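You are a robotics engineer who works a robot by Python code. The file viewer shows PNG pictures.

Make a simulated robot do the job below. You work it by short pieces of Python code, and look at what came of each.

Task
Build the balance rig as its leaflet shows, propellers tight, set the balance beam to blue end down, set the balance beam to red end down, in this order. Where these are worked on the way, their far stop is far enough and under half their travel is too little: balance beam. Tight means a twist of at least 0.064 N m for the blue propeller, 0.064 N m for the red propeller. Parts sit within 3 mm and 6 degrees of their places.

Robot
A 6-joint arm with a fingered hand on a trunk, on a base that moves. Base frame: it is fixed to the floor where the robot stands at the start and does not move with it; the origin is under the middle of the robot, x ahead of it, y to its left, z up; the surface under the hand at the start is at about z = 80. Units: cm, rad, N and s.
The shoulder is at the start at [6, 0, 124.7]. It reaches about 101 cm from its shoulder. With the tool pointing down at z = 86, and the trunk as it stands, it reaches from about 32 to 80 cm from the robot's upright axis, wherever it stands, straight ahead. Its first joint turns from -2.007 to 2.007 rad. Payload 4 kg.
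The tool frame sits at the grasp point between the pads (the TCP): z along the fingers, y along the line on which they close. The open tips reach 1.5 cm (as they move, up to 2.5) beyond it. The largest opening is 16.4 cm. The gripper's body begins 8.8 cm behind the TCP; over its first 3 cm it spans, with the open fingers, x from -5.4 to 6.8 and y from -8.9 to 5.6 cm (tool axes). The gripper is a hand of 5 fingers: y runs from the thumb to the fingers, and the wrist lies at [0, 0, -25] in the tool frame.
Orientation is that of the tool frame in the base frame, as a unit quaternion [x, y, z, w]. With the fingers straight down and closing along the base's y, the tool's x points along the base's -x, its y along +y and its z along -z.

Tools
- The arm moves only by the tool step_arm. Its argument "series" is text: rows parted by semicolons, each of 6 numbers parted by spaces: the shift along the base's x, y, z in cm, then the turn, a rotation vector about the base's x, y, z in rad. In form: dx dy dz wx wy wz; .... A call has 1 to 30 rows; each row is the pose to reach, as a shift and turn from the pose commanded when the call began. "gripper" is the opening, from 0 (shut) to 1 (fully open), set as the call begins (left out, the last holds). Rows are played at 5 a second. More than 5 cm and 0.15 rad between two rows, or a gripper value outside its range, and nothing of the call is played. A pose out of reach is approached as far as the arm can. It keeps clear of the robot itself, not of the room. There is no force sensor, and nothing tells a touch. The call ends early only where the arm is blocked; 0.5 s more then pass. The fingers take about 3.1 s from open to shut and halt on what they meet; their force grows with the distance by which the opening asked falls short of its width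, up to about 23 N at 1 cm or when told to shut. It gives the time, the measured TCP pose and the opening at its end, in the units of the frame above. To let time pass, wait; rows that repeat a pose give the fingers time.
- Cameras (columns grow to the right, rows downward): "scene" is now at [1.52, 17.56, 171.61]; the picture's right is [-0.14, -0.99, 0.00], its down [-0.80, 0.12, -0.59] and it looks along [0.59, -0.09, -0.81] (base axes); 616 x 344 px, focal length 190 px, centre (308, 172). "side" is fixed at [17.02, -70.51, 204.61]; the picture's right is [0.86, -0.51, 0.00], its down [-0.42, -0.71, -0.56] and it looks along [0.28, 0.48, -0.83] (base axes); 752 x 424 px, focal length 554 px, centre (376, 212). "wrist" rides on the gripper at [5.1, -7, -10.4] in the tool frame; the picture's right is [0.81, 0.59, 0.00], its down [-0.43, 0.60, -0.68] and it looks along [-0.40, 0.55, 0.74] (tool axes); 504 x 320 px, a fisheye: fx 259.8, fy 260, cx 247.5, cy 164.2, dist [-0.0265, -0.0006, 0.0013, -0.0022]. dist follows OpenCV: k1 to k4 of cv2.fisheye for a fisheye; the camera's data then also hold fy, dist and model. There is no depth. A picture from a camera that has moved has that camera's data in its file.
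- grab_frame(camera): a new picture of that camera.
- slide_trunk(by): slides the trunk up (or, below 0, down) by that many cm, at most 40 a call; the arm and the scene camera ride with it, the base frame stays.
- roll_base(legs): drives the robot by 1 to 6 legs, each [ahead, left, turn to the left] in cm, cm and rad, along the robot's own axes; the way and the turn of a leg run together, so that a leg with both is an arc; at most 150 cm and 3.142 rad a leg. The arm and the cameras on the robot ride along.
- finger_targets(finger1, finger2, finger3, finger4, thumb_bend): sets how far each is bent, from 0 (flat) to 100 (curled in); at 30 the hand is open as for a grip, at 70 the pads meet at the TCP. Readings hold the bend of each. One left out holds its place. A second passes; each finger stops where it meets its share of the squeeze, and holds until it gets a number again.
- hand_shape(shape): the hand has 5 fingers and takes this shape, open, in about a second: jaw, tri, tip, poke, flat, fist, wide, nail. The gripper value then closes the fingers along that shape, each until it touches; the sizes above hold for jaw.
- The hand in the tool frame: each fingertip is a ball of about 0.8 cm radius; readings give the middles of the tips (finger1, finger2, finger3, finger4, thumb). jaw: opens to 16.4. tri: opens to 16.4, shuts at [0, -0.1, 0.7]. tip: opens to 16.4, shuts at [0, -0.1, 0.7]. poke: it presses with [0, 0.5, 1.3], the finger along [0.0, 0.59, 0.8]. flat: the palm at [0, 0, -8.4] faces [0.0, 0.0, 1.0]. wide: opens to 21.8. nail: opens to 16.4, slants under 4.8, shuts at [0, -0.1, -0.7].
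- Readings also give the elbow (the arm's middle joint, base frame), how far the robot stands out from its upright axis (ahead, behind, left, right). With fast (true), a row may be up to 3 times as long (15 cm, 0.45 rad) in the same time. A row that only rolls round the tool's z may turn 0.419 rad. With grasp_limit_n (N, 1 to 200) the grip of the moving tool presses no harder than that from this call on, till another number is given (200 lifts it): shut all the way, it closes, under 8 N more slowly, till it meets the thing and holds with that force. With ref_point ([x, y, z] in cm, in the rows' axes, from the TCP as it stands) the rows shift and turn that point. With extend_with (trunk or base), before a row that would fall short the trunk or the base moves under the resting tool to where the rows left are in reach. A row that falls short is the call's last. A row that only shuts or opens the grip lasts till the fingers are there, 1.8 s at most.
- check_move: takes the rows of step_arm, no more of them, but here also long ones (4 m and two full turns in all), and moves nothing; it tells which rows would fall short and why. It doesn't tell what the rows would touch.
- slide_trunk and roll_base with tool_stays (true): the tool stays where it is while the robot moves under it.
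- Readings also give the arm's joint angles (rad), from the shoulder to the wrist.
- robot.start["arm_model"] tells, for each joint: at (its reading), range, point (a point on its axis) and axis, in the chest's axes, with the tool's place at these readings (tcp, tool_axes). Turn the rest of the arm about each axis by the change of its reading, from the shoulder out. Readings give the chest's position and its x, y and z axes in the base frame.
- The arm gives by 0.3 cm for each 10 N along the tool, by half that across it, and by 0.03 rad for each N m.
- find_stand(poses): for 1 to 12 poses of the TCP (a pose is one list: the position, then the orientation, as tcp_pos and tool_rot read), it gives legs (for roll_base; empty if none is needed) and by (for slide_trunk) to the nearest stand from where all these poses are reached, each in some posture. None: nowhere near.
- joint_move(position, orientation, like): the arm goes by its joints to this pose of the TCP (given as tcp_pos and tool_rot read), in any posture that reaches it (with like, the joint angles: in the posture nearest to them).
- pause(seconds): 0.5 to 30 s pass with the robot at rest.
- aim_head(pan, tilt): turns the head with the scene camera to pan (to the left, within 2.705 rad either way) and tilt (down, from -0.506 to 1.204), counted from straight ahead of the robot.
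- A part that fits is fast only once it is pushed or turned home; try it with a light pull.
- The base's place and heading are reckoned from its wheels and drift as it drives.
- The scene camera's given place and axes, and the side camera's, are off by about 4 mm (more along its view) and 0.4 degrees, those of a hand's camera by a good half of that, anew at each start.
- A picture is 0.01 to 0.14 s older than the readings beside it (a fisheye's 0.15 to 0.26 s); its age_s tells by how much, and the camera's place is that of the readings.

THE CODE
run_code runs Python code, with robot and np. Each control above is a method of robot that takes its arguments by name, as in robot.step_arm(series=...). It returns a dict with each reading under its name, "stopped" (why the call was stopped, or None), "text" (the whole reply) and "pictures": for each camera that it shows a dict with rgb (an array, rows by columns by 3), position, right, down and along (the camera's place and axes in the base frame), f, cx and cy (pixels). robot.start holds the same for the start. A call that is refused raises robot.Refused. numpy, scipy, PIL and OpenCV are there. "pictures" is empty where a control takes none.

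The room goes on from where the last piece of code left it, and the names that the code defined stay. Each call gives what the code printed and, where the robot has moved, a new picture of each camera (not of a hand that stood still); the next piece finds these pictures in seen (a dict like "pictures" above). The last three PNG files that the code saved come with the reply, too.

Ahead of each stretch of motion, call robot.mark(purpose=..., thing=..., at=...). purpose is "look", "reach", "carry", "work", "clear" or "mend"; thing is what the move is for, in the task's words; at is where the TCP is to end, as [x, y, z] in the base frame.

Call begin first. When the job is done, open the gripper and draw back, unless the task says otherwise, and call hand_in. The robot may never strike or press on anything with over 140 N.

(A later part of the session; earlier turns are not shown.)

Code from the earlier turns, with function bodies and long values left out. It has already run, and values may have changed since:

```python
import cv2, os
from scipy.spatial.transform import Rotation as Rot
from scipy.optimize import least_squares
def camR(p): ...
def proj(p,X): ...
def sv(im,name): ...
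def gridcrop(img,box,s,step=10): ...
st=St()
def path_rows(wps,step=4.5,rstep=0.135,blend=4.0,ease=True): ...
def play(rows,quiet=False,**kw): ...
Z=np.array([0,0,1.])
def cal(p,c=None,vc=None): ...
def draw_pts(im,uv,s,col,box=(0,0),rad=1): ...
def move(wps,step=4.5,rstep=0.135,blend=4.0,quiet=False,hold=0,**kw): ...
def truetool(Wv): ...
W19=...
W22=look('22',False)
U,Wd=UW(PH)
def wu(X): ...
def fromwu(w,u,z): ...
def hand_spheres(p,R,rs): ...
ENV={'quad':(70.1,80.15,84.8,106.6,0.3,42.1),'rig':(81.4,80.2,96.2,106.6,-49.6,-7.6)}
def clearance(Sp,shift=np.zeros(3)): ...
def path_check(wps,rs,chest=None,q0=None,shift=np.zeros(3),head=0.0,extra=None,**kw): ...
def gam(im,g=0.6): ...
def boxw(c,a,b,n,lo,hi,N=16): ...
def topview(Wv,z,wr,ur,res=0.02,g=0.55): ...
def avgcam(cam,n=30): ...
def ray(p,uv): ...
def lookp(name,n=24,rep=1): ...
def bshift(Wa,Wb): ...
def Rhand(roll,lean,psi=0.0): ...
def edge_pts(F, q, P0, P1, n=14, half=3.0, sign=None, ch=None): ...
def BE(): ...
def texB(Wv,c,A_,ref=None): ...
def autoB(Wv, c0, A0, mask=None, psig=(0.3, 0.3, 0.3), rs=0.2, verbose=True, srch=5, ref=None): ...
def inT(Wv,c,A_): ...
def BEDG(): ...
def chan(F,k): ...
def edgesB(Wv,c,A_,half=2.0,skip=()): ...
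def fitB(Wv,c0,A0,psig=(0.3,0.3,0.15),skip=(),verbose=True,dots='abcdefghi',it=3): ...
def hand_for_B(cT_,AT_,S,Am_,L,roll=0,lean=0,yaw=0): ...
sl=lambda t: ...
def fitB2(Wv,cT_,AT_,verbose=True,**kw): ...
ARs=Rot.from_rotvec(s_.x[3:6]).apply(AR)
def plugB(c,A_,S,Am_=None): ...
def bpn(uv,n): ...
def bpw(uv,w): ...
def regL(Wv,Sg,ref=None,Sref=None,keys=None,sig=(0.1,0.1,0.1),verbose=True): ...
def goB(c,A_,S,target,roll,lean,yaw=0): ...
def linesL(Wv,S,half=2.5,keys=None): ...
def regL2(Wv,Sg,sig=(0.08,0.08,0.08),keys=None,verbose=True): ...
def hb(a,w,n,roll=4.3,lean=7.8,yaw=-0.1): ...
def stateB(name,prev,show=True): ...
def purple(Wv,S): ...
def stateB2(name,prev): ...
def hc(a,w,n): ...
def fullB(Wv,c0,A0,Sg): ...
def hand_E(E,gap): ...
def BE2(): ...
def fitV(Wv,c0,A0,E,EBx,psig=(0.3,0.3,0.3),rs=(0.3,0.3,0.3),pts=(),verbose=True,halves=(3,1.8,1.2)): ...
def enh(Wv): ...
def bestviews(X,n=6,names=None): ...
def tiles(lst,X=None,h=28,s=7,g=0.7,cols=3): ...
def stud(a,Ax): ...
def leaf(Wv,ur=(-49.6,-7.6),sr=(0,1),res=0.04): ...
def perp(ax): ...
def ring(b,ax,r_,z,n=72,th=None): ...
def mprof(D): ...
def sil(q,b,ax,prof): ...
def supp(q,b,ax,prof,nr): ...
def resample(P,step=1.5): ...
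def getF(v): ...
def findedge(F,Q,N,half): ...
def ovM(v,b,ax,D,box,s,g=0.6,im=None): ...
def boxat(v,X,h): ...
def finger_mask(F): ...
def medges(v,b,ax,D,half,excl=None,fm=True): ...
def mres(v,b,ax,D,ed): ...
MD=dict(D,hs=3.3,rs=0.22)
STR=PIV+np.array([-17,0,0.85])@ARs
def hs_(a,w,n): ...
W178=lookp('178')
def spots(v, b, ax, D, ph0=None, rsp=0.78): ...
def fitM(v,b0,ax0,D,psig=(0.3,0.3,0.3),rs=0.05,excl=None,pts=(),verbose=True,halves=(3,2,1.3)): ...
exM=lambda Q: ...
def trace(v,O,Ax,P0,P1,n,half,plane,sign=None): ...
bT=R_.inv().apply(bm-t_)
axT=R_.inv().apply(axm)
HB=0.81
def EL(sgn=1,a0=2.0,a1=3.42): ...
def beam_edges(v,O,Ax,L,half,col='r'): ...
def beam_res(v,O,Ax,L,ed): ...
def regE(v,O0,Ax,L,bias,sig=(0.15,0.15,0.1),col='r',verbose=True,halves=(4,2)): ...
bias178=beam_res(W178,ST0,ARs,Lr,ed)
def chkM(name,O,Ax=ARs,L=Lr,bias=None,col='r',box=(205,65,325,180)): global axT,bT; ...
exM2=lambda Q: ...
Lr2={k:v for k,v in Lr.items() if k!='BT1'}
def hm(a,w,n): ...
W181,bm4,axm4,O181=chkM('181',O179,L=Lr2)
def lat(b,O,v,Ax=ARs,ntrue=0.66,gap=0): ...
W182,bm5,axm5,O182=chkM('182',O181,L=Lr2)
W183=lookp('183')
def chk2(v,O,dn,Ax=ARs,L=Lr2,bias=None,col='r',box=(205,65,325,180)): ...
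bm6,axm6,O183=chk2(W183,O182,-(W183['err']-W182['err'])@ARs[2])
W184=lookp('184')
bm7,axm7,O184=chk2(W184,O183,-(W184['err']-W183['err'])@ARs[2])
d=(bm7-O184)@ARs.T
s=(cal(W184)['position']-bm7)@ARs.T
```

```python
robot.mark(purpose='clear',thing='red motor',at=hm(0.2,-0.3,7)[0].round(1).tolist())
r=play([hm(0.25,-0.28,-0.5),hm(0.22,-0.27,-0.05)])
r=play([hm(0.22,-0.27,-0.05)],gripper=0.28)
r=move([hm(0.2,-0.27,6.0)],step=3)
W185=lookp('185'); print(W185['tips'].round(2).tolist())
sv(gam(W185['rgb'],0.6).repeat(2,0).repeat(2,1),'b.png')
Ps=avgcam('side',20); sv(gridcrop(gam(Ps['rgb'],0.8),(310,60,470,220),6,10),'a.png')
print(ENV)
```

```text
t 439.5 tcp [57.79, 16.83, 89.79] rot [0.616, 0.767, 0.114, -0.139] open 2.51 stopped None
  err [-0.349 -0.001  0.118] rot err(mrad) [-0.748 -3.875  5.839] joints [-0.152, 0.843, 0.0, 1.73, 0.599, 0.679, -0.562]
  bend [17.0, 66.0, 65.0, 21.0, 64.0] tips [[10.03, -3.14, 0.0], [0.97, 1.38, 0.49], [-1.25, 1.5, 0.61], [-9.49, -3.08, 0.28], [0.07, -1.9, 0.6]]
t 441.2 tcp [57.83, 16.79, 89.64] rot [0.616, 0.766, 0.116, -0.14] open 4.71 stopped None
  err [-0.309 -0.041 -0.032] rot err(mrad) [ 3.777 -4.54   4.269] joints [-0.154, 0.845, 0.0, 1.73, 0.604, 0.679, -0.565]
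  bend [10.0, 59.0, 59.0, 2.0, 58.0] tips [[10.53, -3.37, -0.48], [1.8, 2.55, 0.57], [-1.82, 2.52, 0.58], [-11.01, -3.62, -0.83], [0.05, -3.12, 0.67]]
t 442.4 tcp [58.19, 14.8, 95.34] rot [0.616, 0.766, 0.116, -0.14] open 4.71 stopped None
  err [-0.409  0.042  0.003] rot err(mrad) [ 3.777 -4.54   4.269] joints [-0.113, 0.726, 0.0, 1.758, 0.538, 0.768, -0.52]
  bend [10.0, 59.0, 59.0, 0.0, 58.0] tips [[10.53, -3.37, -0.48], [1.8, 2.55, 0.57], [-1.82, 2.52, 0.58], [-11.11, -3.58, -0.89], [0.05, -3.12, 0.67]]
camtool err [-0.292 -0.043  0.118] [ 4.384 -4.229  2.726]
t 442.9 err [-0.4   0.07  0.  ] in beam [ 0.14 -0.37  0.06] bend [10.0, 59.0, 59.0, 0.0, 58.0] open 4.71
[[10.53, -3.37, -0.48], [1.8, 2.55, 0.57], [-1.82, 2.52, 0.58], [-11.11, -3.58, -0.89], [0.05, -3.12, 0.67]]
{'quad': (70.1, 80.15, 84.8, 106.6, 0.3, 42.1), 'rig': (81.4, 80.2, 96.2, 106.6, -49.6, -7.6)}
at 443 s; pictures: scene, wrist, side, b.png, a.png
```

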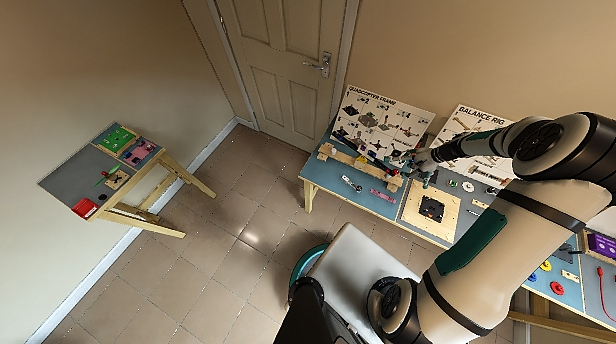

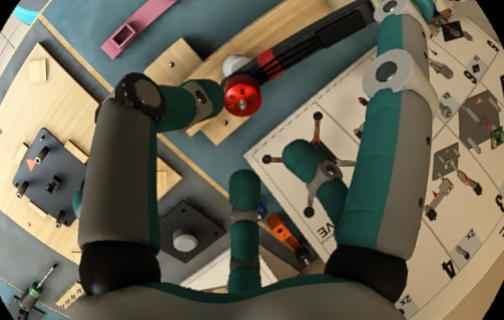

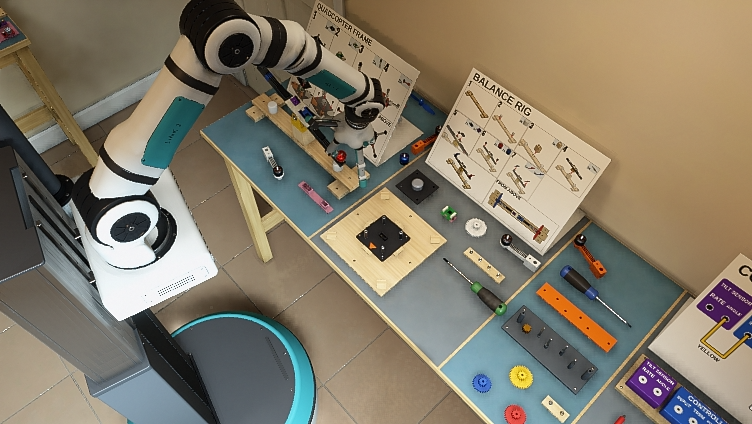

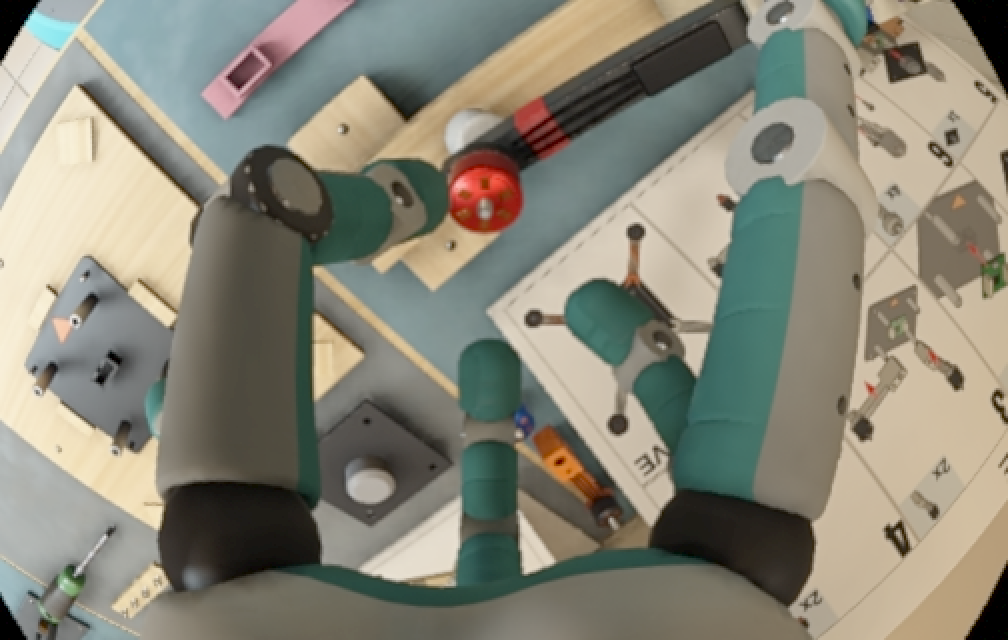

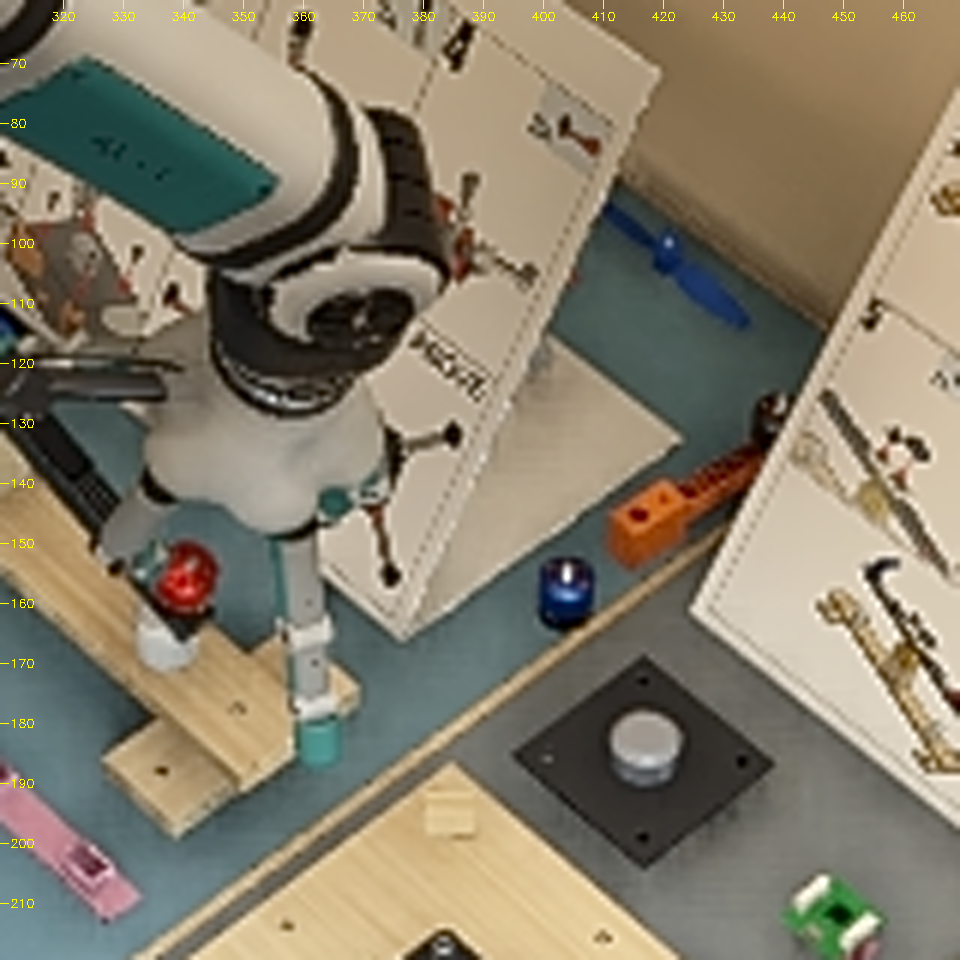

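```python
sv(np.hstack([topview(Ps,80.0,(64,102),(-20,8),res=0.045,g=0.8),topview(W22,80.0,(64,102),(-20,8),res=0.045)]),'a.png')
sv(np.hstack([gam(W22['rgb'],0.6)[100:320,0:260].repeat(3,0).repeat(3,1)[:,:620],gam(W19['rgb'],0.6)[100:320,100:360].repeat(3,0).repeat(3,1)[:,:620]]),'b.png')
box=(200,140,340,300); im=gridcrop(gam(W185['rgb'],0.7),box,7,10)
Le=np.array([fromwu(70.1+14.7*t,0.3,80.15+26.45*t) for t in np.linspace(0,1,40)]); draw_pts(im,proj(cal(W185),Le),7,(255,0,255),box,2); sv(im,'c.png')
print(wu(np.array([76.07,13.0,80])))
```

```text
[77.106 -3.22  80.   ]
at 443 s; pictures: a.png, b.png, c.png
```

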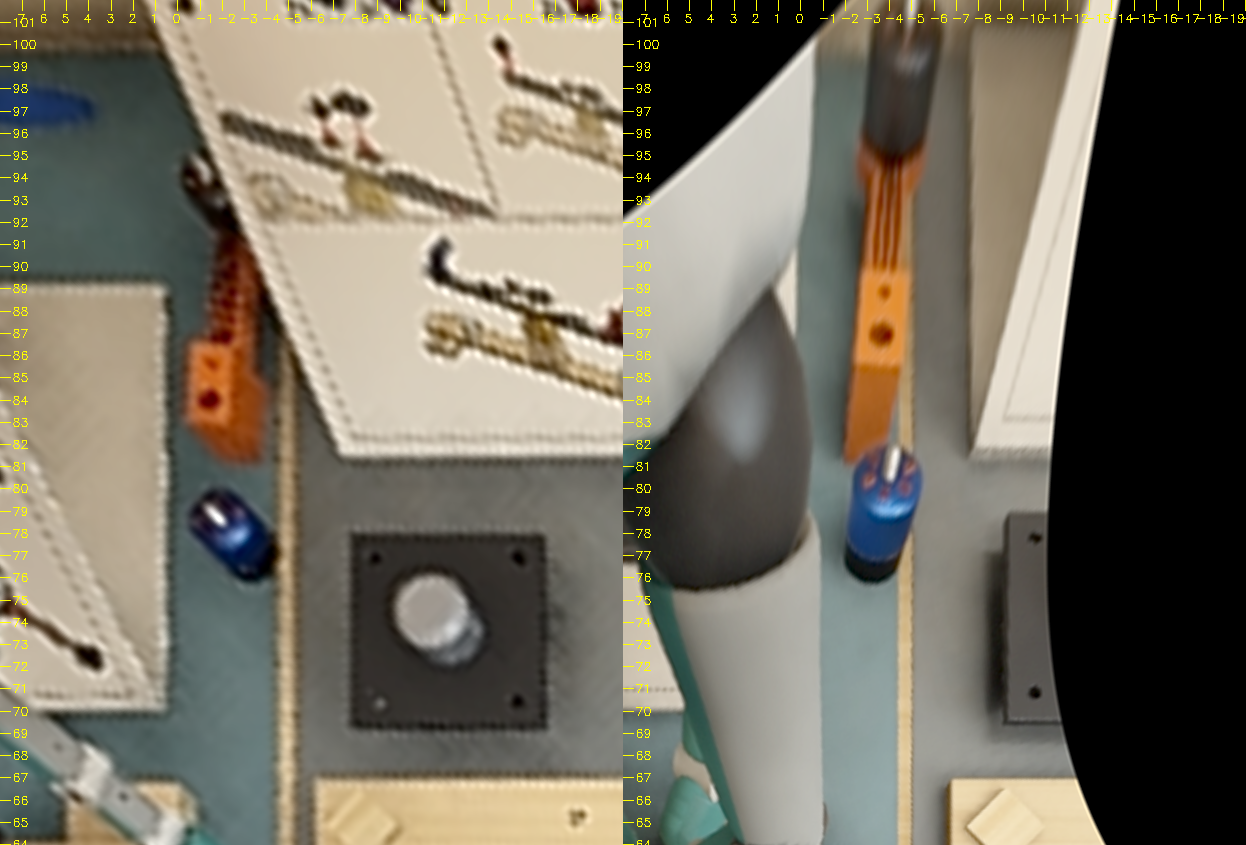

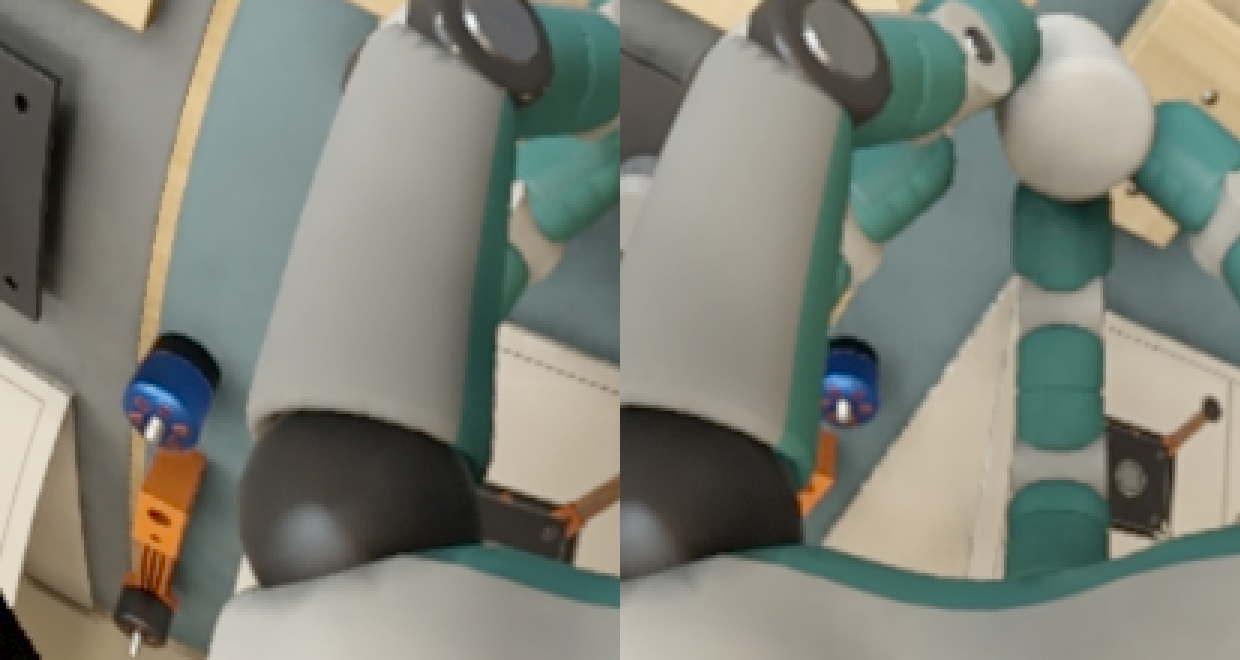

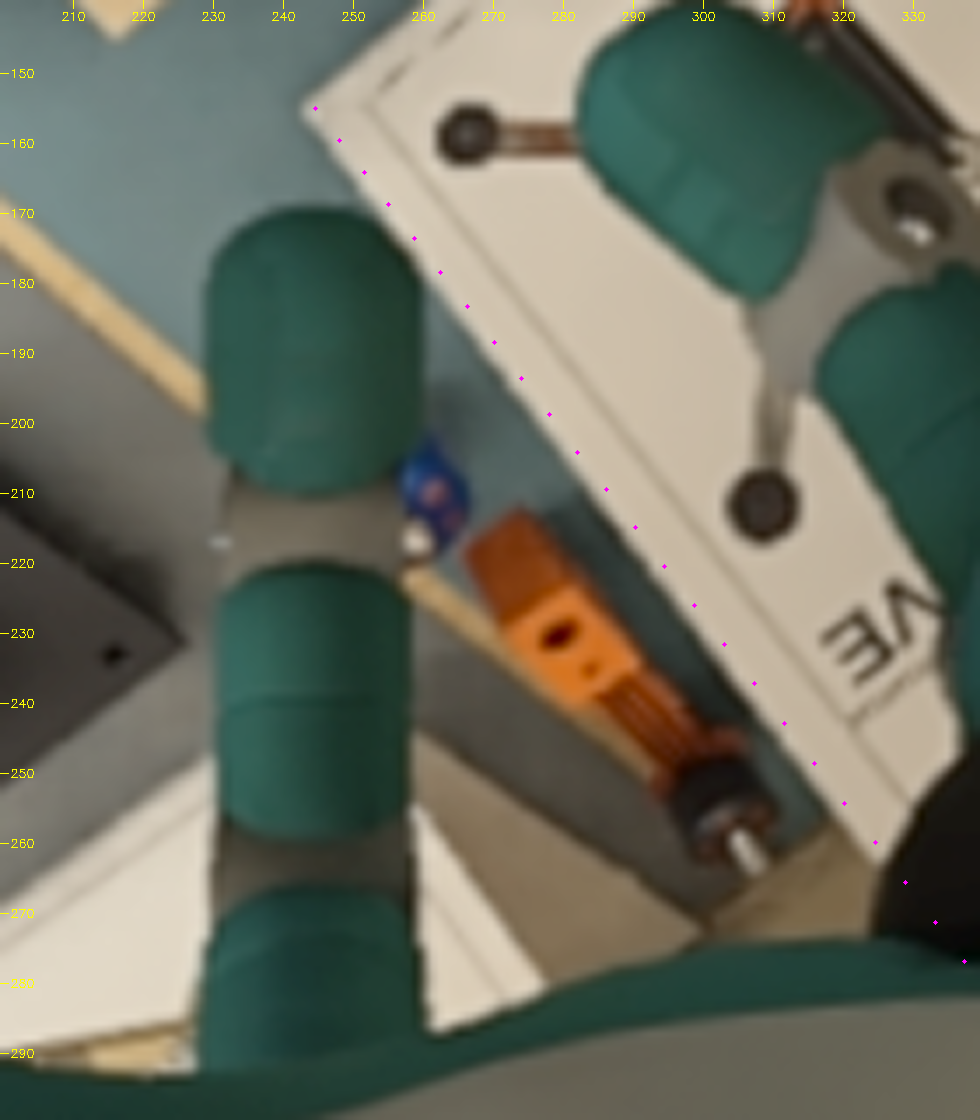

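```python
ENV['quad']=(70.1,80.15,84.8,106.6,0.1,42.1)
BOXES={'orange':([81.2,-4.1,79.9],[85,-1.9,83.4]),'orange2':([85,-4.1,79.9],[93,-1.7,84.6]),'plate':([69,-17,79.9],[77.8,-8.2,81.1]),'knob':([71.7,-14.3,79.9],[74.9,-11.1,83.5]),'jig':([43,-30.4,79.9],[66.9,-6.4,81.9]),'foot':([70.1,0.1,79.9],[89.2,42,80.3]),'rigbase':([55,-0.8,79.9],[66.5,42,82.5]),'redmotor':([59,2,86],[62,6,91])}
def boxclear(Sp,B=BOXES):
    X=wu(Sp[:,:3]); return {k:round(float((np.linalg.norm(X-np.clip(X,lo,hi),axis=1)-Sp[:,3]).min()),1) for k,(lo,hi) in B.items()}
def Rtilt(psi,tilt,az):
    # hand leaning by tilt toward azimuth az (deg, from -u (right) toward -w (front))
    d=-np.cos(np.radians(az))*U-np.sin(np.radians(az))*Wd
    return Rot.from_rotvec(np.radians(tilt)*np.cross(Z,d))*Rhand(0,0,np.radians(psi))
cB_=np.array([76.07,13.0,79.95+1.65]); res=[]
for shape,rsl in (('tri',[[11.7,2.7,2.7,11.7,2.7],[10,1.9,1.9,10,1.9]]),('jaw',[[2.7]*5,[1.9]*5])):
  for tilt in (8,12,16,20):
    for az in range(-30,91,15):
      for psi in range(-180,180,10):
        R=Rtilt(psi,tilt,az); p=cB_-R.apply([0,0,0.62]); m={}
        for rs in rsl:
            Sp=hand_spheres(p,R,rs); c_=clearance(Sp); c_.update(boxclear(Sp))
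            for k,x in c_.items(): m[k]=min(m.get(k,99),x)
        tb=m.pop('table'); ft=m.pop('foot'); res.append((shape,tilt,az,psi,min(m.values()),min(m,key=m.get),tb,ft))
for shape in ('tri','jaw'):
  for tilt in (8,12,16,20):
    print(sorted([x for x in res if x[0]==shape and x[1]==tilt and x[6]>0.05 and x[7]>0],key=lambda x:-x[4])[:5])
```

```text
[('tri', 8, -30, -120, 0.1, 'quad', 0.4, 0.8), ('tri', 8, -15, -120, 0.0, 'quad', 0.4, 0.9), ('tri', 8, 0, -120, -0.1, 'quad', 0.4, 0.9), ('tri', 8, 15, -120, -0.2, 'quad', 0.4, 1.0), ('tri', 8, 30, -120, -0.4, 'quad', 0.4, 1.0)]
[('tri', 12, 0, -120, 0.4, 'orange2', 0.2, 1.1), ('tri', 12, 15, -120, 0.4, 'quad', 0.2, 1.1), ('tri', 12, -15, -120, 0.3, 'orange2', 0.2, 1.0), ('tri', 12, 30, -120, 0.1, 'quad', 0.3, 1.1), ('tri', 12, 0, -90, -0.3, 'orange2', 0.3, 1.0)]
[('tri', 16, 15, -120, 0.3, 'rig', 0.1, 1.3), ('tri', 16, 30, -120, 0.3, 'quad', 0.2, 1.3), ('tri', 16, -15, -80, 0.0, 'quad', 0.1, 1.2), ('tri', 16, 45, -120, -0.0, 'quad', 0.1, 1.1), ('tri', 16, -30, -70, -0.2, 'quad', 0.1, 1.2)]
[]
[('jaw', 8, -15, -100, -0.6, 'quad', 0.4, 0.8), ('jaw', 8, 0, -180, -0.6, 'orange', 0.4, 0.8), ('jaw', 8, 0, -110, -0.6, 'orange', 0.4, 0.8), ('jaw', 8, 0, -40, -0.6, 'quad', 0.4, 0.9), ('jaw', 8, 0, 40, -0.6, 'quad', 0.4, 0.8)]
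[('jaw', 12, -15, -10, -0.3, 'quad', 0.3, 1.0), ('jaw', 12, 0, -160, -0.3, 'quad', 0.3, 1.0), ('jaw', 12, 15, -170, -0.3, 'orange', 0.3, 1.0), ('jaw', 12, 15, 50, -0.3, 'quad', 0.2, 1.0), ('jaw', 12, 15, 120, -0.3, 'orange', 0.3, 1.0)]
[('jaw', 16, -30, 0, -0.1, 'quad', 0.1, 1.2), ('jaw', 16, 15, -20, -0.1, 'quad', 0.1, 1.1), ('jaw', 16, 30, -180, -0.1, 'orange', 0.1, 1.2), ('jaw', 16, 30, 40, -0.1, 'orange', 0.1, 1.2), ('jaw', 16, 30, 110, -0.1, 'orange', 0.1, 1.2)]
[]
at 443 s; pictures: none, as the robot has not moved
```

```python
BOXES['orange']=([81.25,-4.0,79.9],[84.8,-1.9,83.2]); BOXES['orange2']=([88.7,-4.4,79.9],[91.9,-1.3,84.4])
def boxclear(Sp,B=None):
    B=BOXES if B is None else B
    X=wu(Sp[:,:3]); return {k:round(float((np.linalg.norm(X-np.clip(X,lo,hi),axis=1)-Sp[:,3]).min()),2) for k,(lo,hi) in B.items()}
def clear2(Sp):
    X=wu(Sp[:,:3]); out={'table':(X[:,2]-79.95-Sp[:,3]).min()}
    for k,(w_0,z_0,w_1,z_1,u_0,u_1) in ENV.items():
        d=np.array([w_1-w_0,z_1-z_0]); t_=np.clip((X[:,[0,2]]-[w_0,z_0])@d/(d@d),0,1)
        C_=np.c_[w_0+t_*d[0],np.clip(X[:,1],u_0,u_1),z_0+t_*d[1]]; out[k]=(np.linalg.norm(X-C_,axis=1)-Sp[:,3]).min()
    out={k:round(float(x),2) for k,x in out.items()}; out.update(boxclear(Sp)); return out
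res=[]
for tilt,h in ((16,1.8),(20,1.9),(24,2.05),(28,2.2)):
    for az in range(-15,61,15):
      for psi in range(-100,100,6):
        R=Rtilt(psi,tilt,az); p=np.array([76.07,13.0,79.95+h])-R.apply([0,0,0.62]); m={}
        for rs in ([2.6]*5,[1.9]*5):
            for k,x in clear2(hand_spheres(p,R,rs)).items(): m[k]=min(m.get(k,99),x)
        tb=m.pop('table'); ft=m.pop('foot'); res.append((tilt,az,psi,min(m.values()),min(m,key=m.get),tb,ft,m['quad'],m['orange']))
for tilt in (16,20,24,28):
    for x in sorted([x for x in res if x[0]==tilt],key=lambda x:-x[3])[:6]: print(x)
```

```text
(16, 30, -34, 0.07, 'quad', 0.14, 1.33, 0.07, 0.1)
(16, 30, 38, 0.07, 'quad', 0.14, 1.33, 0.07, 0.1)
(16, 0, -88, 0.02, 'orange', 0.21, 1.32, 0.06, 0.02)
(16, 0, -16, 0.02, 'orange', 0.21, 1.32, 0.06, 0.02)
(16, 0, 56, 0.02, 'orange', 0.21, 1.32, 0.06, 0.02)
(16, 15, -94, 0.0, 'quad', 0.15, 1.31, 0.0, 0.07)
(20, 30, -34, 0.24, 'orange', 0.08, 1.49, 0.3, 0.24)
(20, 30, 38, 0.24, 'orange', 0.08, 1.49, 0.3, 0.24)
(20, 30, -40, 0.19, 'orange', 0.12, 1.4, 0.23, 0.19)
(20, 30, 32, 0.19, 'orange', 0.12, 1.4, 0.23, 0.19)
(20, 15, -94, 0.14, 'quad', 0.1, 1.58, 0.14, 0.17)
(20, 15, -22, 0.14, 'quad', 0.1, 1.58, 0.14, 0.17)
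(24, 30, -34, 0.37, 'orange', 0.08, 1.59, 0.44, 0.37)
(24, 30, 38, 0.37, 'orange', 0.08, 1.59, 0.44, 0.37)
(24, 30, -40, 0.34, 'orange', 0.12, 1.53, 0.45, 0.34)
(24, 30, 32, 0.34, 'orange', 0.12, 1.53, 0.45, 0.34)
(24, 15, -94, 0.29, 'quad', 0.1, 1.9, 0.29, 0.31)
(24, 15, -22, 0.29, 'quad', 0.1, 1.9, 0.29, 0.31)
(28, 30, -34, 0.48, 'orange', 0.08, 1.71, 0.5, 0.48)
(28, 30, 38, 0.48, 'orange', 0.08, 1.71, 0.5, 0.48)
(28, 30, -40, 0.43, 'orange', 0.13, 1.67, 0.65, 0.43)
(28, 30, 32, 0.43, 'orange', 0.13, 1.67, 0.65, 0.43)
(28, 15, -94, 0.4, 'orange', 0.1, 2.12, 0.44, 0.4)
(28, 15, -22, 0.4, 'orange', 0.1, 2.12, 0.44, 0.4)
at 443 s; pictures: none, as the robot has not moved
```

```python
def scene_pt(q,uv):
    o=q['position']; d=ray(q,uv); best=None
    if d[2]<-0.05:
        X=o+d*(80.6-o[2])/d[2]; w_,u_,_=wu(X)
        if 40.6<w_<100 and u_<46.9: best=X
        if 58<w_<63.5 and 0<u_<42: best=o+d*(82.45-o[2])/d[2]
    for k,(w_0,z_0,w_1,z_1,u_0,u_1) in ENV.items():
        nn=(z_1-z_0)*Wd-(w_1-w_0)*Z; P0=fromwu(w_0,0,z_0); t=(P0-o)@nn/(d@nn); X=o+t*d; w_,u_,z_=wu(X)
        if t>0 and u_0<u_<u_1 and z_0<z_<z_1 and (best is None or t<np.linalg.norm(best-o)): best=X
    return best
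def odo(Wa,Wb,qa=None,skip=None,show=None,win=15,verbose=True):
    qa=cal(Wa) if qa is None else qa; qb=cal(Wb)
    def g8(F):
        l=np.log(F.mean(2)+10).astype(np.float32); l=l-cv2.GaussianBlur(l,(0,0),6); return np.clip(128+l*110,0,255).astype(np.uint8)
    ga,gb=g8(getF(Wa)),g8(getF(Wb)); m=np.zeros(ga.shape,np.uint8); cv2.circle(m,(248,164),262,255,-1); m[:7]=0; m[-7:]=0; m[:,:7]=0; m[:,-7:]=0
    m[cv2.dilate(finger_mask(getF(Wa))|finger_mask(getF(Wb)),np.ones((7,7),np.uint8))>0]=0
    pa=cv2.goodFeaturesToTrack(ga,400,0.02,6,mask=m)[:,0]; Xs=[scene_pt(qa,u) for u in pa]; ok=np.array([x is not None for x in Xs]); pa=pa[ok]; X=np.array([x for x in Xs if x is not None])
    if skip is not None: k=~skip(pa,X); pa,X=pa[k],X[k]
    pg=proj(qb,X).astype(np.float32)
    pb,st_,er=cv2.calcOpticalFlowPyrLK(ga,gb,pa.astype(np.float32),pg.copy(),winSize=(win,win),maxLevel=1,flags=cv2.OPTFLOW_USE_INITIAL_FLOW,criteria=(3,50,0.005))
    k=(st_[:,0]>0)&((np.linalg.norm(pb-pa,axis=1)>0.6)|(np.linalg.norm(pg-pa,axis=1)<1.5)); pa,pb,X=pa[k],pb[k],X[k]
    def mk(x):
        q=dict(qb); q['position']=qb['position']+x[:3]; M=Rot.from_rotvec(x[3:]).apply(np.array([qb['right'],qb['down'],qb['along']])); q['right'],q['down'],q['along']=M; return q
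    f=lambda x:np.r_[((proj(mk(x),X)-pb)/0.2).ravel(),x[:3]/1.0,x[3:]/0.01]
    s_=least_squares(f,np.zeros(6),loss='soft_l1'); s_=least_squares(f,s_.x,loss='cauchy'); r_=np.linalg.norm(proj(mk(s_.x),X)-pb,axis=1); inl=r_<0.5
    sd=np.sqrt(np.diag(np.linalg.inv(s_.jac.T@s_.jac)))
    if verbose: print('odo inl',inl.sum(),'/',len(inl),'corr',s_.x[:3].round(3),(1000*s_.x[3:]).round(1),'sd',sd[:3].round(3))
    if show:
        im=gam(Wb['rgb'],0.6).repeat(2,0).repeat(2,1).copy(); draw_pts(im,pb[inl],2,(0,255,0),rad=2); draw_pts(im,pb[~inl],2,(255,0,0),rad=2); sv(im,show)
    return mk(s_.x)
Q={'178':cal(W178)}; prev='178'
for k in ['179','180','181','182','183','184','185']:
    a_='179' if k in('180','181') else prev
    Q[k]=odo(globals()['W'+a_],globals()['W'+k],Q[a_],show='a.png' if k=='182' else None); prev=k
    v=globals()['W'+k]; q=Q[k]; qc=cal(v); Rm=camR(q).T@camR(qc); t_,R_=truetool(v); tt=q['position']+Rm@(t_-qc['position'])
    print(k,'tcp rel STR',((tt-STR)@ARs.T).round(2),'cmd',((t_-STR)@ARs.T).round(2),'read',((t_+v['err']-W178['err']-STR)@ARs.T).round(2))
```

```text
odo inl 90 / 263 corr [ 0.016  0.037 -0.005] [ 1.6  0.1 -2.5] sd [0.014 0.014 0.014]
179 tcp rel STR [0.41 0.24 3.36] cmd [0.38 0.21 3.38] read [0.44 0.16 3.48]
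odo inl 146 / 223 corr [ 0.211 -0.265  0.711] [ 3.4  0.2 -1.9] sd [0.008 0.007 0.008]
180 tcp rel STR [0.32 0.26 3.04] cmd [0.34 0.11 2.27] read [0.37 0.17 3.08]
odo inl 135 / 217 corr [-0.014  0.037  0.045] [ 0.9  0.2 -2. ] sd [0.008 0.008 0.008]
181 tcp rel STR [ 0.59 -0.17  3.5 ] cmd [ 0.54 -0.16  3.47] read [ 0.58 -0.19  3.68]
odo inl 130 / 221 corr [ 0.076 -0.087  0.069] [ 2.5 -0.4 -2.4] sd [0.009 0.008 0.009]
182 tcp rel STR [ 0.49 -0.1   2.72] cmd [ 0.55 -0.16  2.62] read [ 0.61 -0.23  2.7 ]
odo inl 124 / 225 corr [ 0.163 -0.255  0.382] [ 2.8  0.8 -3.1] sd [0.009 0.008 0.009]
183 tcp rel STR [ 0.43 -0.06  2.22] cmd [ 0.56 -0.16  1.77] read [ 0.41 -0.16  2.25]
odo inl 103 / 191 corr [ 0.25  -0.486  0.782] [ 3.8  0.1 -1. ] sd [0.009 0.008 0.01 ]
184 tcp rel STR [ 0.47 -0.05  2.13] cmd [ 0.66 -0.2   1.22] read [ 0.41 -0.14  2.14]
odo inl 40 / 232 corr [ 0.007 -0.058  0.019] [ 1.4 -2.5  1.1] sd [0.036 0.029 0.026]
185 tcp rel STR [ 0.51 -0.13  8.32] cmd [ 0.54 -0.16  8.27] read [ 0.53 -0.17  8.34]
at 443 s; pictures: a.png
```

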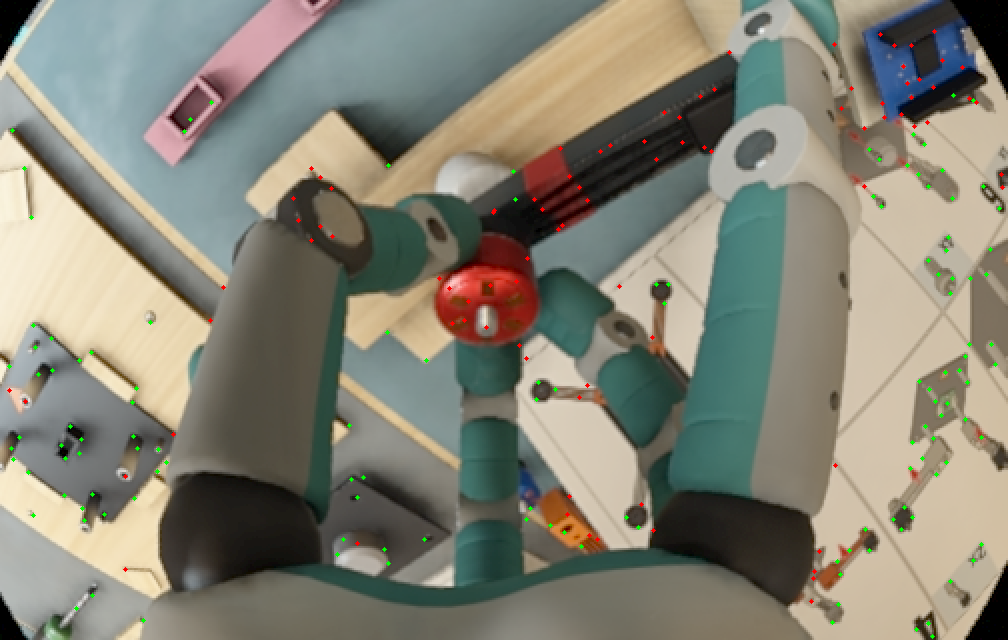

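```python
def asview(v,q):
    # a view whose cal() gives q
    w=dict(v); w['Q']=q; return w
_cal=cal
def cal(p,c=None,vc=None):
    if 'Q' in p and c is None and vc is None: return p['Q']
    return _cal(p,c,vc)
VQ={k:asview(globals()['W'+k],Q[k]) for k in Q}
def planeline(v,P0,P1,half=4,ch=None,n=8):
    q=cal(v); e=edge_pts(v['F'],q,STR+np.array(P0)@ARs,STR+np.array(P1)@ARs,n=n,half=half,ch=chan(v['F'],0) if ch is None else ch)
    return np.array([ray(q,x[0])@ARs.T for x in e]),(q['position']-STR)@ARs.T
for nm,P0,P1 in [('BT',[4.6,0.95,0],[7.4,0.95,0]),('FB',[4.3,-0.8,-1.7],[9,-0.8,-1.7])]:
    A_=[];b_=[]
    for k in VQ:
        d,o=planeline(VQ[k],P0,P1); s=np.median(d[:,1]/d[:,2]); w0=o[1]+s*(P0[2]-o[2]); print(nm,k,'slope %.3f w at nominal n %.3f'%(s,w0))
for k in VQ:
    v=VQ[k]; 
    if k=='185': b0=STR+np.array([0.39,-0.05,0.05])@ARs; ex=lambda Q:(Q[:,0]<225)|(Q[:,1]<88)
    else:
        t_,R_=truetool(globals()['W'+k]); b0=t_+R_.apply(bT)+Q[k]['position']-_cal(globals()['W'+k])['position']; ex=exM if k=='178' else exM2
    b,ax,ed=fitM(v,b0,ARs[2],MD,excl=ex,rs=0.01,verbose=False); s=(Q[k]['position']-b)@ARs.T; d=(b-STR)@ARs.T; print(k,'motor',d.round(3),'slope',(s/s[2]).round(3),'at n=0',(d-d[2]*s/s[2]).round(3))
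```

```text
BT 178 slope -0.455 w at nominal n 0.966
BT 179 slope -0.545 w at nominal n 0.895
BT 180 slope -0.555 w at nominal n 0.836
BT 181 slope -0.566 w at nominal n 0.856
BT 182 slope -0.593 w at nominal n 0.821
BT 183 slope -0.614 w at nominal n 0.813
BT 184 slope -0.619 w at nominal n 0.804
BT 185 slope -0.420 w at nominal n 0.815
FB 178 slope -0.323 w at nominal n -0.772
FB 179 slope -0.377 w at nominal n -0.820
FB 180 slope -0.383 w at nominal n -0.853
FB 181 slope -0.398 w at nominal n -0.828
FB 182 slope -0.413 w at nominal n -0.866
FB 183 slope -0.426 w at nominal n -0.865
FB 184 slope -0.429 w at nominal n -0.871
FB 185 slope -0.303 w at nominal n -0.885
178 motor [ 0.031 -0.049  4.717] slope [ 0.401 -0.544  1.   ] at n=0 [-1.86   2.516  0.   ]
179 motor [0.419 0.227 1.226] slope [ 0.4   -0.545  1.   ] at n=0 [-0.071  0.895  0.   ]
180 motor [0.308 0.352 0.984] slope [ 0.405 -0.56   1.   ] at n=0 [-0.091  0.903  0.   ]
181 motor [ 0.594 -0.218  1.452] slope [ 0.403 -0.546  1.   ] at n=0 [0.009 0.574 0.   ]
182 motor [ 0.434 -0.083  0.604] slope [ 0.406 -0.55   1.   ] at n=0 [0.189 0.25  0.   ]
183 motor [ 0.373 -0.046  0.108] slope [ 0.406 -0.551  1.   ] at n=0 [ 0.33   0.014 -0.   ]
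184 motor [ 0.391 -0.071  0.169] slope [ 0.413 -0.557  1.   ] at n=0 [0.322 0.023 0.   ]
185 motor [ 0.357 -0.159  0.371] slope [ 0.283 -0.376  1.   ] at n=0 [ 0.252 -0.02   0.   ]
at 443 s; pictures: none, as the robot has not moved
```

```python
Rb1=Rtilt(38,20,30); bB=np.array([76.07,13.0,79.95]); pG=bB+1.9*Z-Rb1.apply([0,0,0.62]); zb=Rb1.apply([0,0,1])
print(wu(pG),wu(zb))
for d in (0,1,2,3,4,6,8,10,14): print(d,clear2(hand_spheres(pG-d*zb,Rb1,[2.6]*5)))
wps=[(fromwu(66,-6,96),Rtilt(20,22,20)),(pG-10*zb,Rb1),(pG-5*zb,Rb1)]
path_check(wps,[2.6]*5); path_check(wps[:1],[9]*5)
rows=path_rows(wps,step=3.0)
for i,(p,R) in enumerate(rows):
    r_=max(2.6,9-2.6*0.2*(i-2)); print(i,round(r_,1),min(clear2(hand_spheres(p,R,[r_]*5)).items(),key=lambda x:x[1]),end='; ')
```

```text
[77.    -3.404 82.433] [ 0.171  0.296 -0.94 ]
0 {'table': 0.08, 'quad': 0.3, 'rig': 3.04, 'orange': 0.24, 'orange2': 6.18, 'plate': 1.05, 'knob': 2.26, 'jig': 4.52, 'foot': 1.49, 'rigbase': 5.22, 'redmotor': 7.75}
1 {'table': 1.02, 'quad': 0.15, 'rig': 3.36, 'orange': 0.71, 'orange2': 6.74, 'plate': 1.49, 'knob': 2.34, 'jig': 4.83, 'foot': 2.36, 'rigbase': 5.71, 'redmotor': 8.02}
2 {'table': 1.96, 'quad': -0.04, 'rig': 3.7, 'orange': 1.21, 'orange2': 7.37, 'plate': 1.94, 'knob': 2.67, 'jig': 5.27, 'foot': 3.28, 'rigbase': 6.29, 'redmotor': 8.37}
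3 {'table': 2.9, 'quad': -0.07, 'rig': 4.1, 'orange': 1.88, 'orange2': 8.01, 'plate': 2.49, 'knob': 3.19, 'jig': 5.82, 'foot': 4.23, 'rigbase': 6.87, 'redmotor': 8.81}
4 {'table': 3.84, 'quad': -0.34, 'rig': 4.55, 'orange': 2.7, 'orange2': 8.66, 'plate': 3.21, 'knob': 3.72, 'jig': 6.44, 'foot': 5.18, 'rigbase': 7.46, 'redmotor': 8.92}
6 {'table': 5.72, 'quad': 0.35, 'rig': 5.58, 'orange': 4.52, 'orange2': 9.73, 'plate': 4.84, 'knob': 4.55, 'jig': 7.65, 'foot': 7.12, 'rigbase': 8.43, 'redmotor': 8.95}
8 {'table': 7.6, 'quad': 1.57, 'rig': 6.7, 'orange': 6.44, 'orange2': 10.83, 'plate': 6.54, 'knob': 5.45, 'jig': 8.59, 'foot': 9.07, 'rigbase': 9.49, 'redmotor': 9.31}
10 {'table': 9.48, 'quad': 2.8, 'rig': 7.79, 'orange': 8.39, 'orange2': 12.15, 'plate': 8.34, 'knob': 6.75, 'jig': 9.76, 'foot': 11.03, 'rigbase': 10.79, 'redmotor': 10.03}
14 {'table': 13.24, 'quad': 4.97, 'rig': 10.11, 'orange': 12.33, 'orange2': 15.2, 'plate': 12.09, 'knob': 9.93, 'jig': 12.62, 'foot': 14.95, 'rigbase': 13.87, 'redmotor': 12.26}
8 rows; ik ok True hand {'wall': 18.3, 'table': 4.9, 'quad': -0.1, 'rig': 5.1} arm {'wall': 23.7, 'table': 26.1, 'quad': 12.7, 'rig': 18.7} 
  q end [-0.04   1.175  0.     1.129  0.478  0.772 -1.169] qmin [-0.083  0.748  0.     1.129  0.473  0.77  -1.171] qmax [ 0.016  1.175  0.     1.72   0.544  0.795 -0.587]
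4 rows; ik ok True hand {'wall': 24.9, 'table': 10.9, 'quad': 7.1, 'rig': 12.4} arm {'wall': 32.6, 'table': 34.3, 'quad': 23.1, 'rig': 30.6} 
  q end [ 0.028  0.807  0.     1.594  0.558  0.779 -0.998] qmin [-0.081  0.749  0.     1.594  0.528  0.77  -0.998] qmax [ 0.028  0.807  0.     1.719  0.558  0.779 -0.594]
0 10.0 ('quad', 7.23); 1 9.5 ('redmotor', 6.11); 2 9.0 ('redmotor', 5.32); 3 8.5 ('redmotor', 4.38); 4 8.0 ('redmotor', 4.02); 5 7.4 ('quad', 1.78); 6 6.9 ('quad', -0.68); 7 6.4 ('quad', -0.95); 8 5.9 ('quad', -1.15);
at 443 s; pictures: none, as the robot has not moved
```

```python
def motclear(Sp,b):
    d=Sp[:,:3]-b; rr=np.hypot(d[:,0],d[:,1]); rad=np.where(Sp[:,3]<0.97,0.78,Sp[:,3]-0.1)
    c1=np.hypot(np.maximum(rr-1.33,0),np.maximum(d[:,2]-2.5,0))-rad; c2=np.hypot(np.maximum(rr-0.22,0),np.maximum(d[:,2]-3.3,0))-rad
    return round(float(np.minimum(c1,c2).min()),2)
for psi in (38,44,50):
  R=Rtilt(psi,20,30); print('psi',psi)
  for dz in (0,0.7,1.4,2.1,2.8,3.5,4.5,6):
    best=[]
    for du in np.arange(-4,0.6,0.1):
        for dw in np.arange(-1.6,0.9,0.2):
            Sp=hand_spheres(pG+dz*Z+du*U+dw*Wd,R,[2.65]*5) if (du==-4 and dw==-1.6) else None
            if Sp is not None: Sp0=Sp.copy(); Sp0[:,:3]-=du*U+dw*Wd
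            Sp=Sp0.copy(); Sp[:,:3]+=du*U+dw*Wd; c_=clear2(Sp); c_.pop('table'); mc=motclear(Sp,bB)
            best.append((round(min(min(c_.values()),mc,1.0)-0.01*np.hypot(du,dw),2),round(du,1),round(dw,1),c_['quad'],c_['orange'],mc))
    print('  ',dz,[float(x) for x in max(best)])
```

```text
psi 38
   0 [0.22, -0.1, -0.2, 0.22, 0.38, 0.29]
   0.7 [0.34, -0.4, -0.0, 0.36, 0.45, 0.34]
   1.4 [0.55, -1.1, -0.2, 0.56, 0.89, 0.57]
   2.1 [0.97, -3.0, 0.4, 2.14, 1.79, 1.02]
   2.8 [0.98, -1.6, 0.8, 1.07, 1.22, 1.04]
   3.5 [0.98, -1.8, 0.8, 1.06, 1.91, 1.63]
   4.5 [0.98, -2.2, 0.8, 1.0, 2.96, 2.59]
   6 [0.97, -2.2, -1.6, 1.06, 5.18, 4.67]
psi 44
   0 [0.13, -0.3, -0.0, 0.13, 0.28, 0.15]
   0.7 [0.23, -0.7, -0.0, 0.26, 0.5, 0.24]
   1.4 [0.45, -2.3, -1.6, 0.51, 2.5, 0.48]
   2.1 [0.97, -2.9, -1.6, 1.09, 2.92, 1.03]
   2.8 [0.98, -2.0, 0.8, 1.01, 1.35, 1.18]
   3.5 [0.97, -2.4, 0.8, 1.06, 2.12, 1.82]
   4.5 [0.97, -2.5, -1.6, 1.03, 4.1, 3.22]
   6 [0.98, -1.9, -1.6, 1.02, 5.16, 4.57]
psi 50
   0 [0.03, -0.4, 0.2, 0.03, 0.17, 0.07]
   0.7 [0.12, -0.9, 0.2, 0.13, 0.39, 0.13]
   1.4 [0.43, -2.4, -1.4, 0.5, 2.33, 0.51]
   2.1 [0.9, -2.8, -1.4, 0.93, 2.67, 1.02]
   2.8 [0.97, -2.5, 0.8, 1.0, 1.53, 1.4]
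   3.5 [0.97, -2.6, -1.6, 1.04, 3.46, 2.32]
   4.5 [0.97, -2.2, -1.6, 1.0, 4.06, 3.23]
   6 [0.98, -1.7, -1.6, 1.04, 5.21, 4.52]
at 443 s; pictures: none, as the robot has not moved
```

```python
def hb(du,dw,dz): return (pG+du*U+dw*Wd+dz*Z,Rb1)
wps=[(fromwu(67,-6.5,95),Rtilt(22,21,20)),hb(-3.4,-2.5,8.5),hb(-2.6,-0.6,5.2)]
rows=path_rows(wps,step=1.9,blend=2.5)
for i,(p,R) in enumerate(rows):
    r_=max(2.7,9-2.6*0.2*(i-0.5)); print(i,round(r_,1),min(clear2(hand_spheres(p,R,[r_]*5)).items(),key=lambda x:x[1]),end='; ')
mn=min(min(clear2(hand_spheres(p,R,[max(2.7,9-2.6*0.2*(i-0.5))]*5)).values()) for i,(p,R) in enumerate(rows))
if mn>0.8:
    robot.mark(purpose='reach',thing='blue motor',at=pG.round(1).tolist())
    r=robot.hand_shape(shape='jaw'); st.last=r
    r=play(rows,gripper=0.24)
    W186=lookp('186'); print(W186['tips'].round(2).tolist())
    im=gam(W186['rgb'],0.6).repeat(2,0).repeat(2,1).copy(); draw_pts(im,proj(cal(W186),np.array([fromwu(70.1+14.7*t,0.1,80.15+26.45*t) for t in np.linspace(0,1,60)])),2,(255,0,255),rad=1); sv(im,'b.png')
    sv(ovM(W186,bB,Z,MD,boxat(W186,bB+1.5*Z,45),10),'a.png')
```

```text
0 9.3 ('redmotor', 6.97); 1 8.7 ('redmotor', 5.61); 2 8.2 ('redmotor', 4.95); 3 7.7 ('redmotor', 4.55); 4 7.2 ('redmotor', 4.17); 5 6.7 ('redmotor', 4.21); 6 6.1 ('redmotor', 4.68); 7 5.6 ('quad', 5.01); 8 5.1 ('quad', 3.83); 9 4.6 ('quad', 2.85); 10 4.1 ('quad', 2.25); 11 3.5 ('quad', 1.95); 12 3.0 ('quad', 1.02); 13 2.7 ('quad', 0.9); t 447.2 tcp [75.59, 10.35, 87.71] rot [0.333, 0.927, 0.174, -0.007] open 3.87 stopped None
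  err [-0.373  0.22   0.077] rot err(mrad) [0.976 0.085 6.902] joints [-0.033, 1.159, 0.0, 1.136, 0.478, 0.784, -1.185]
  bend [61.0, 61.0, 61.0, 61.0, 60.0] tips [[2.47, -0.93, 0.53], [1.56, 2.14, 0.64], [-1.62, 2.1, 0.55], [-2.5, -0.8, 0.59], [-0.05, -2.73, 0.66]]
camtool err [-0.37   0.048  0.172] [3.335 0.737 5.759]
t 447.7 err [-0.37  0.21  0.1 ] in beam [ 0.23 -0.32  0.19] bend [61.0, 61.0, 61.0, 61.0, 61.0] open 3.91
[[2.55, -0.89, 0.61], [1.64, 2.15, 0.61], [-1.61, 2.17, 0.6], [-2.66, -0.81, 0.62], [0.04, -2.73, 0.72]]
at 448 s; pictures: scene, wrist, side, b.png, a.png
```

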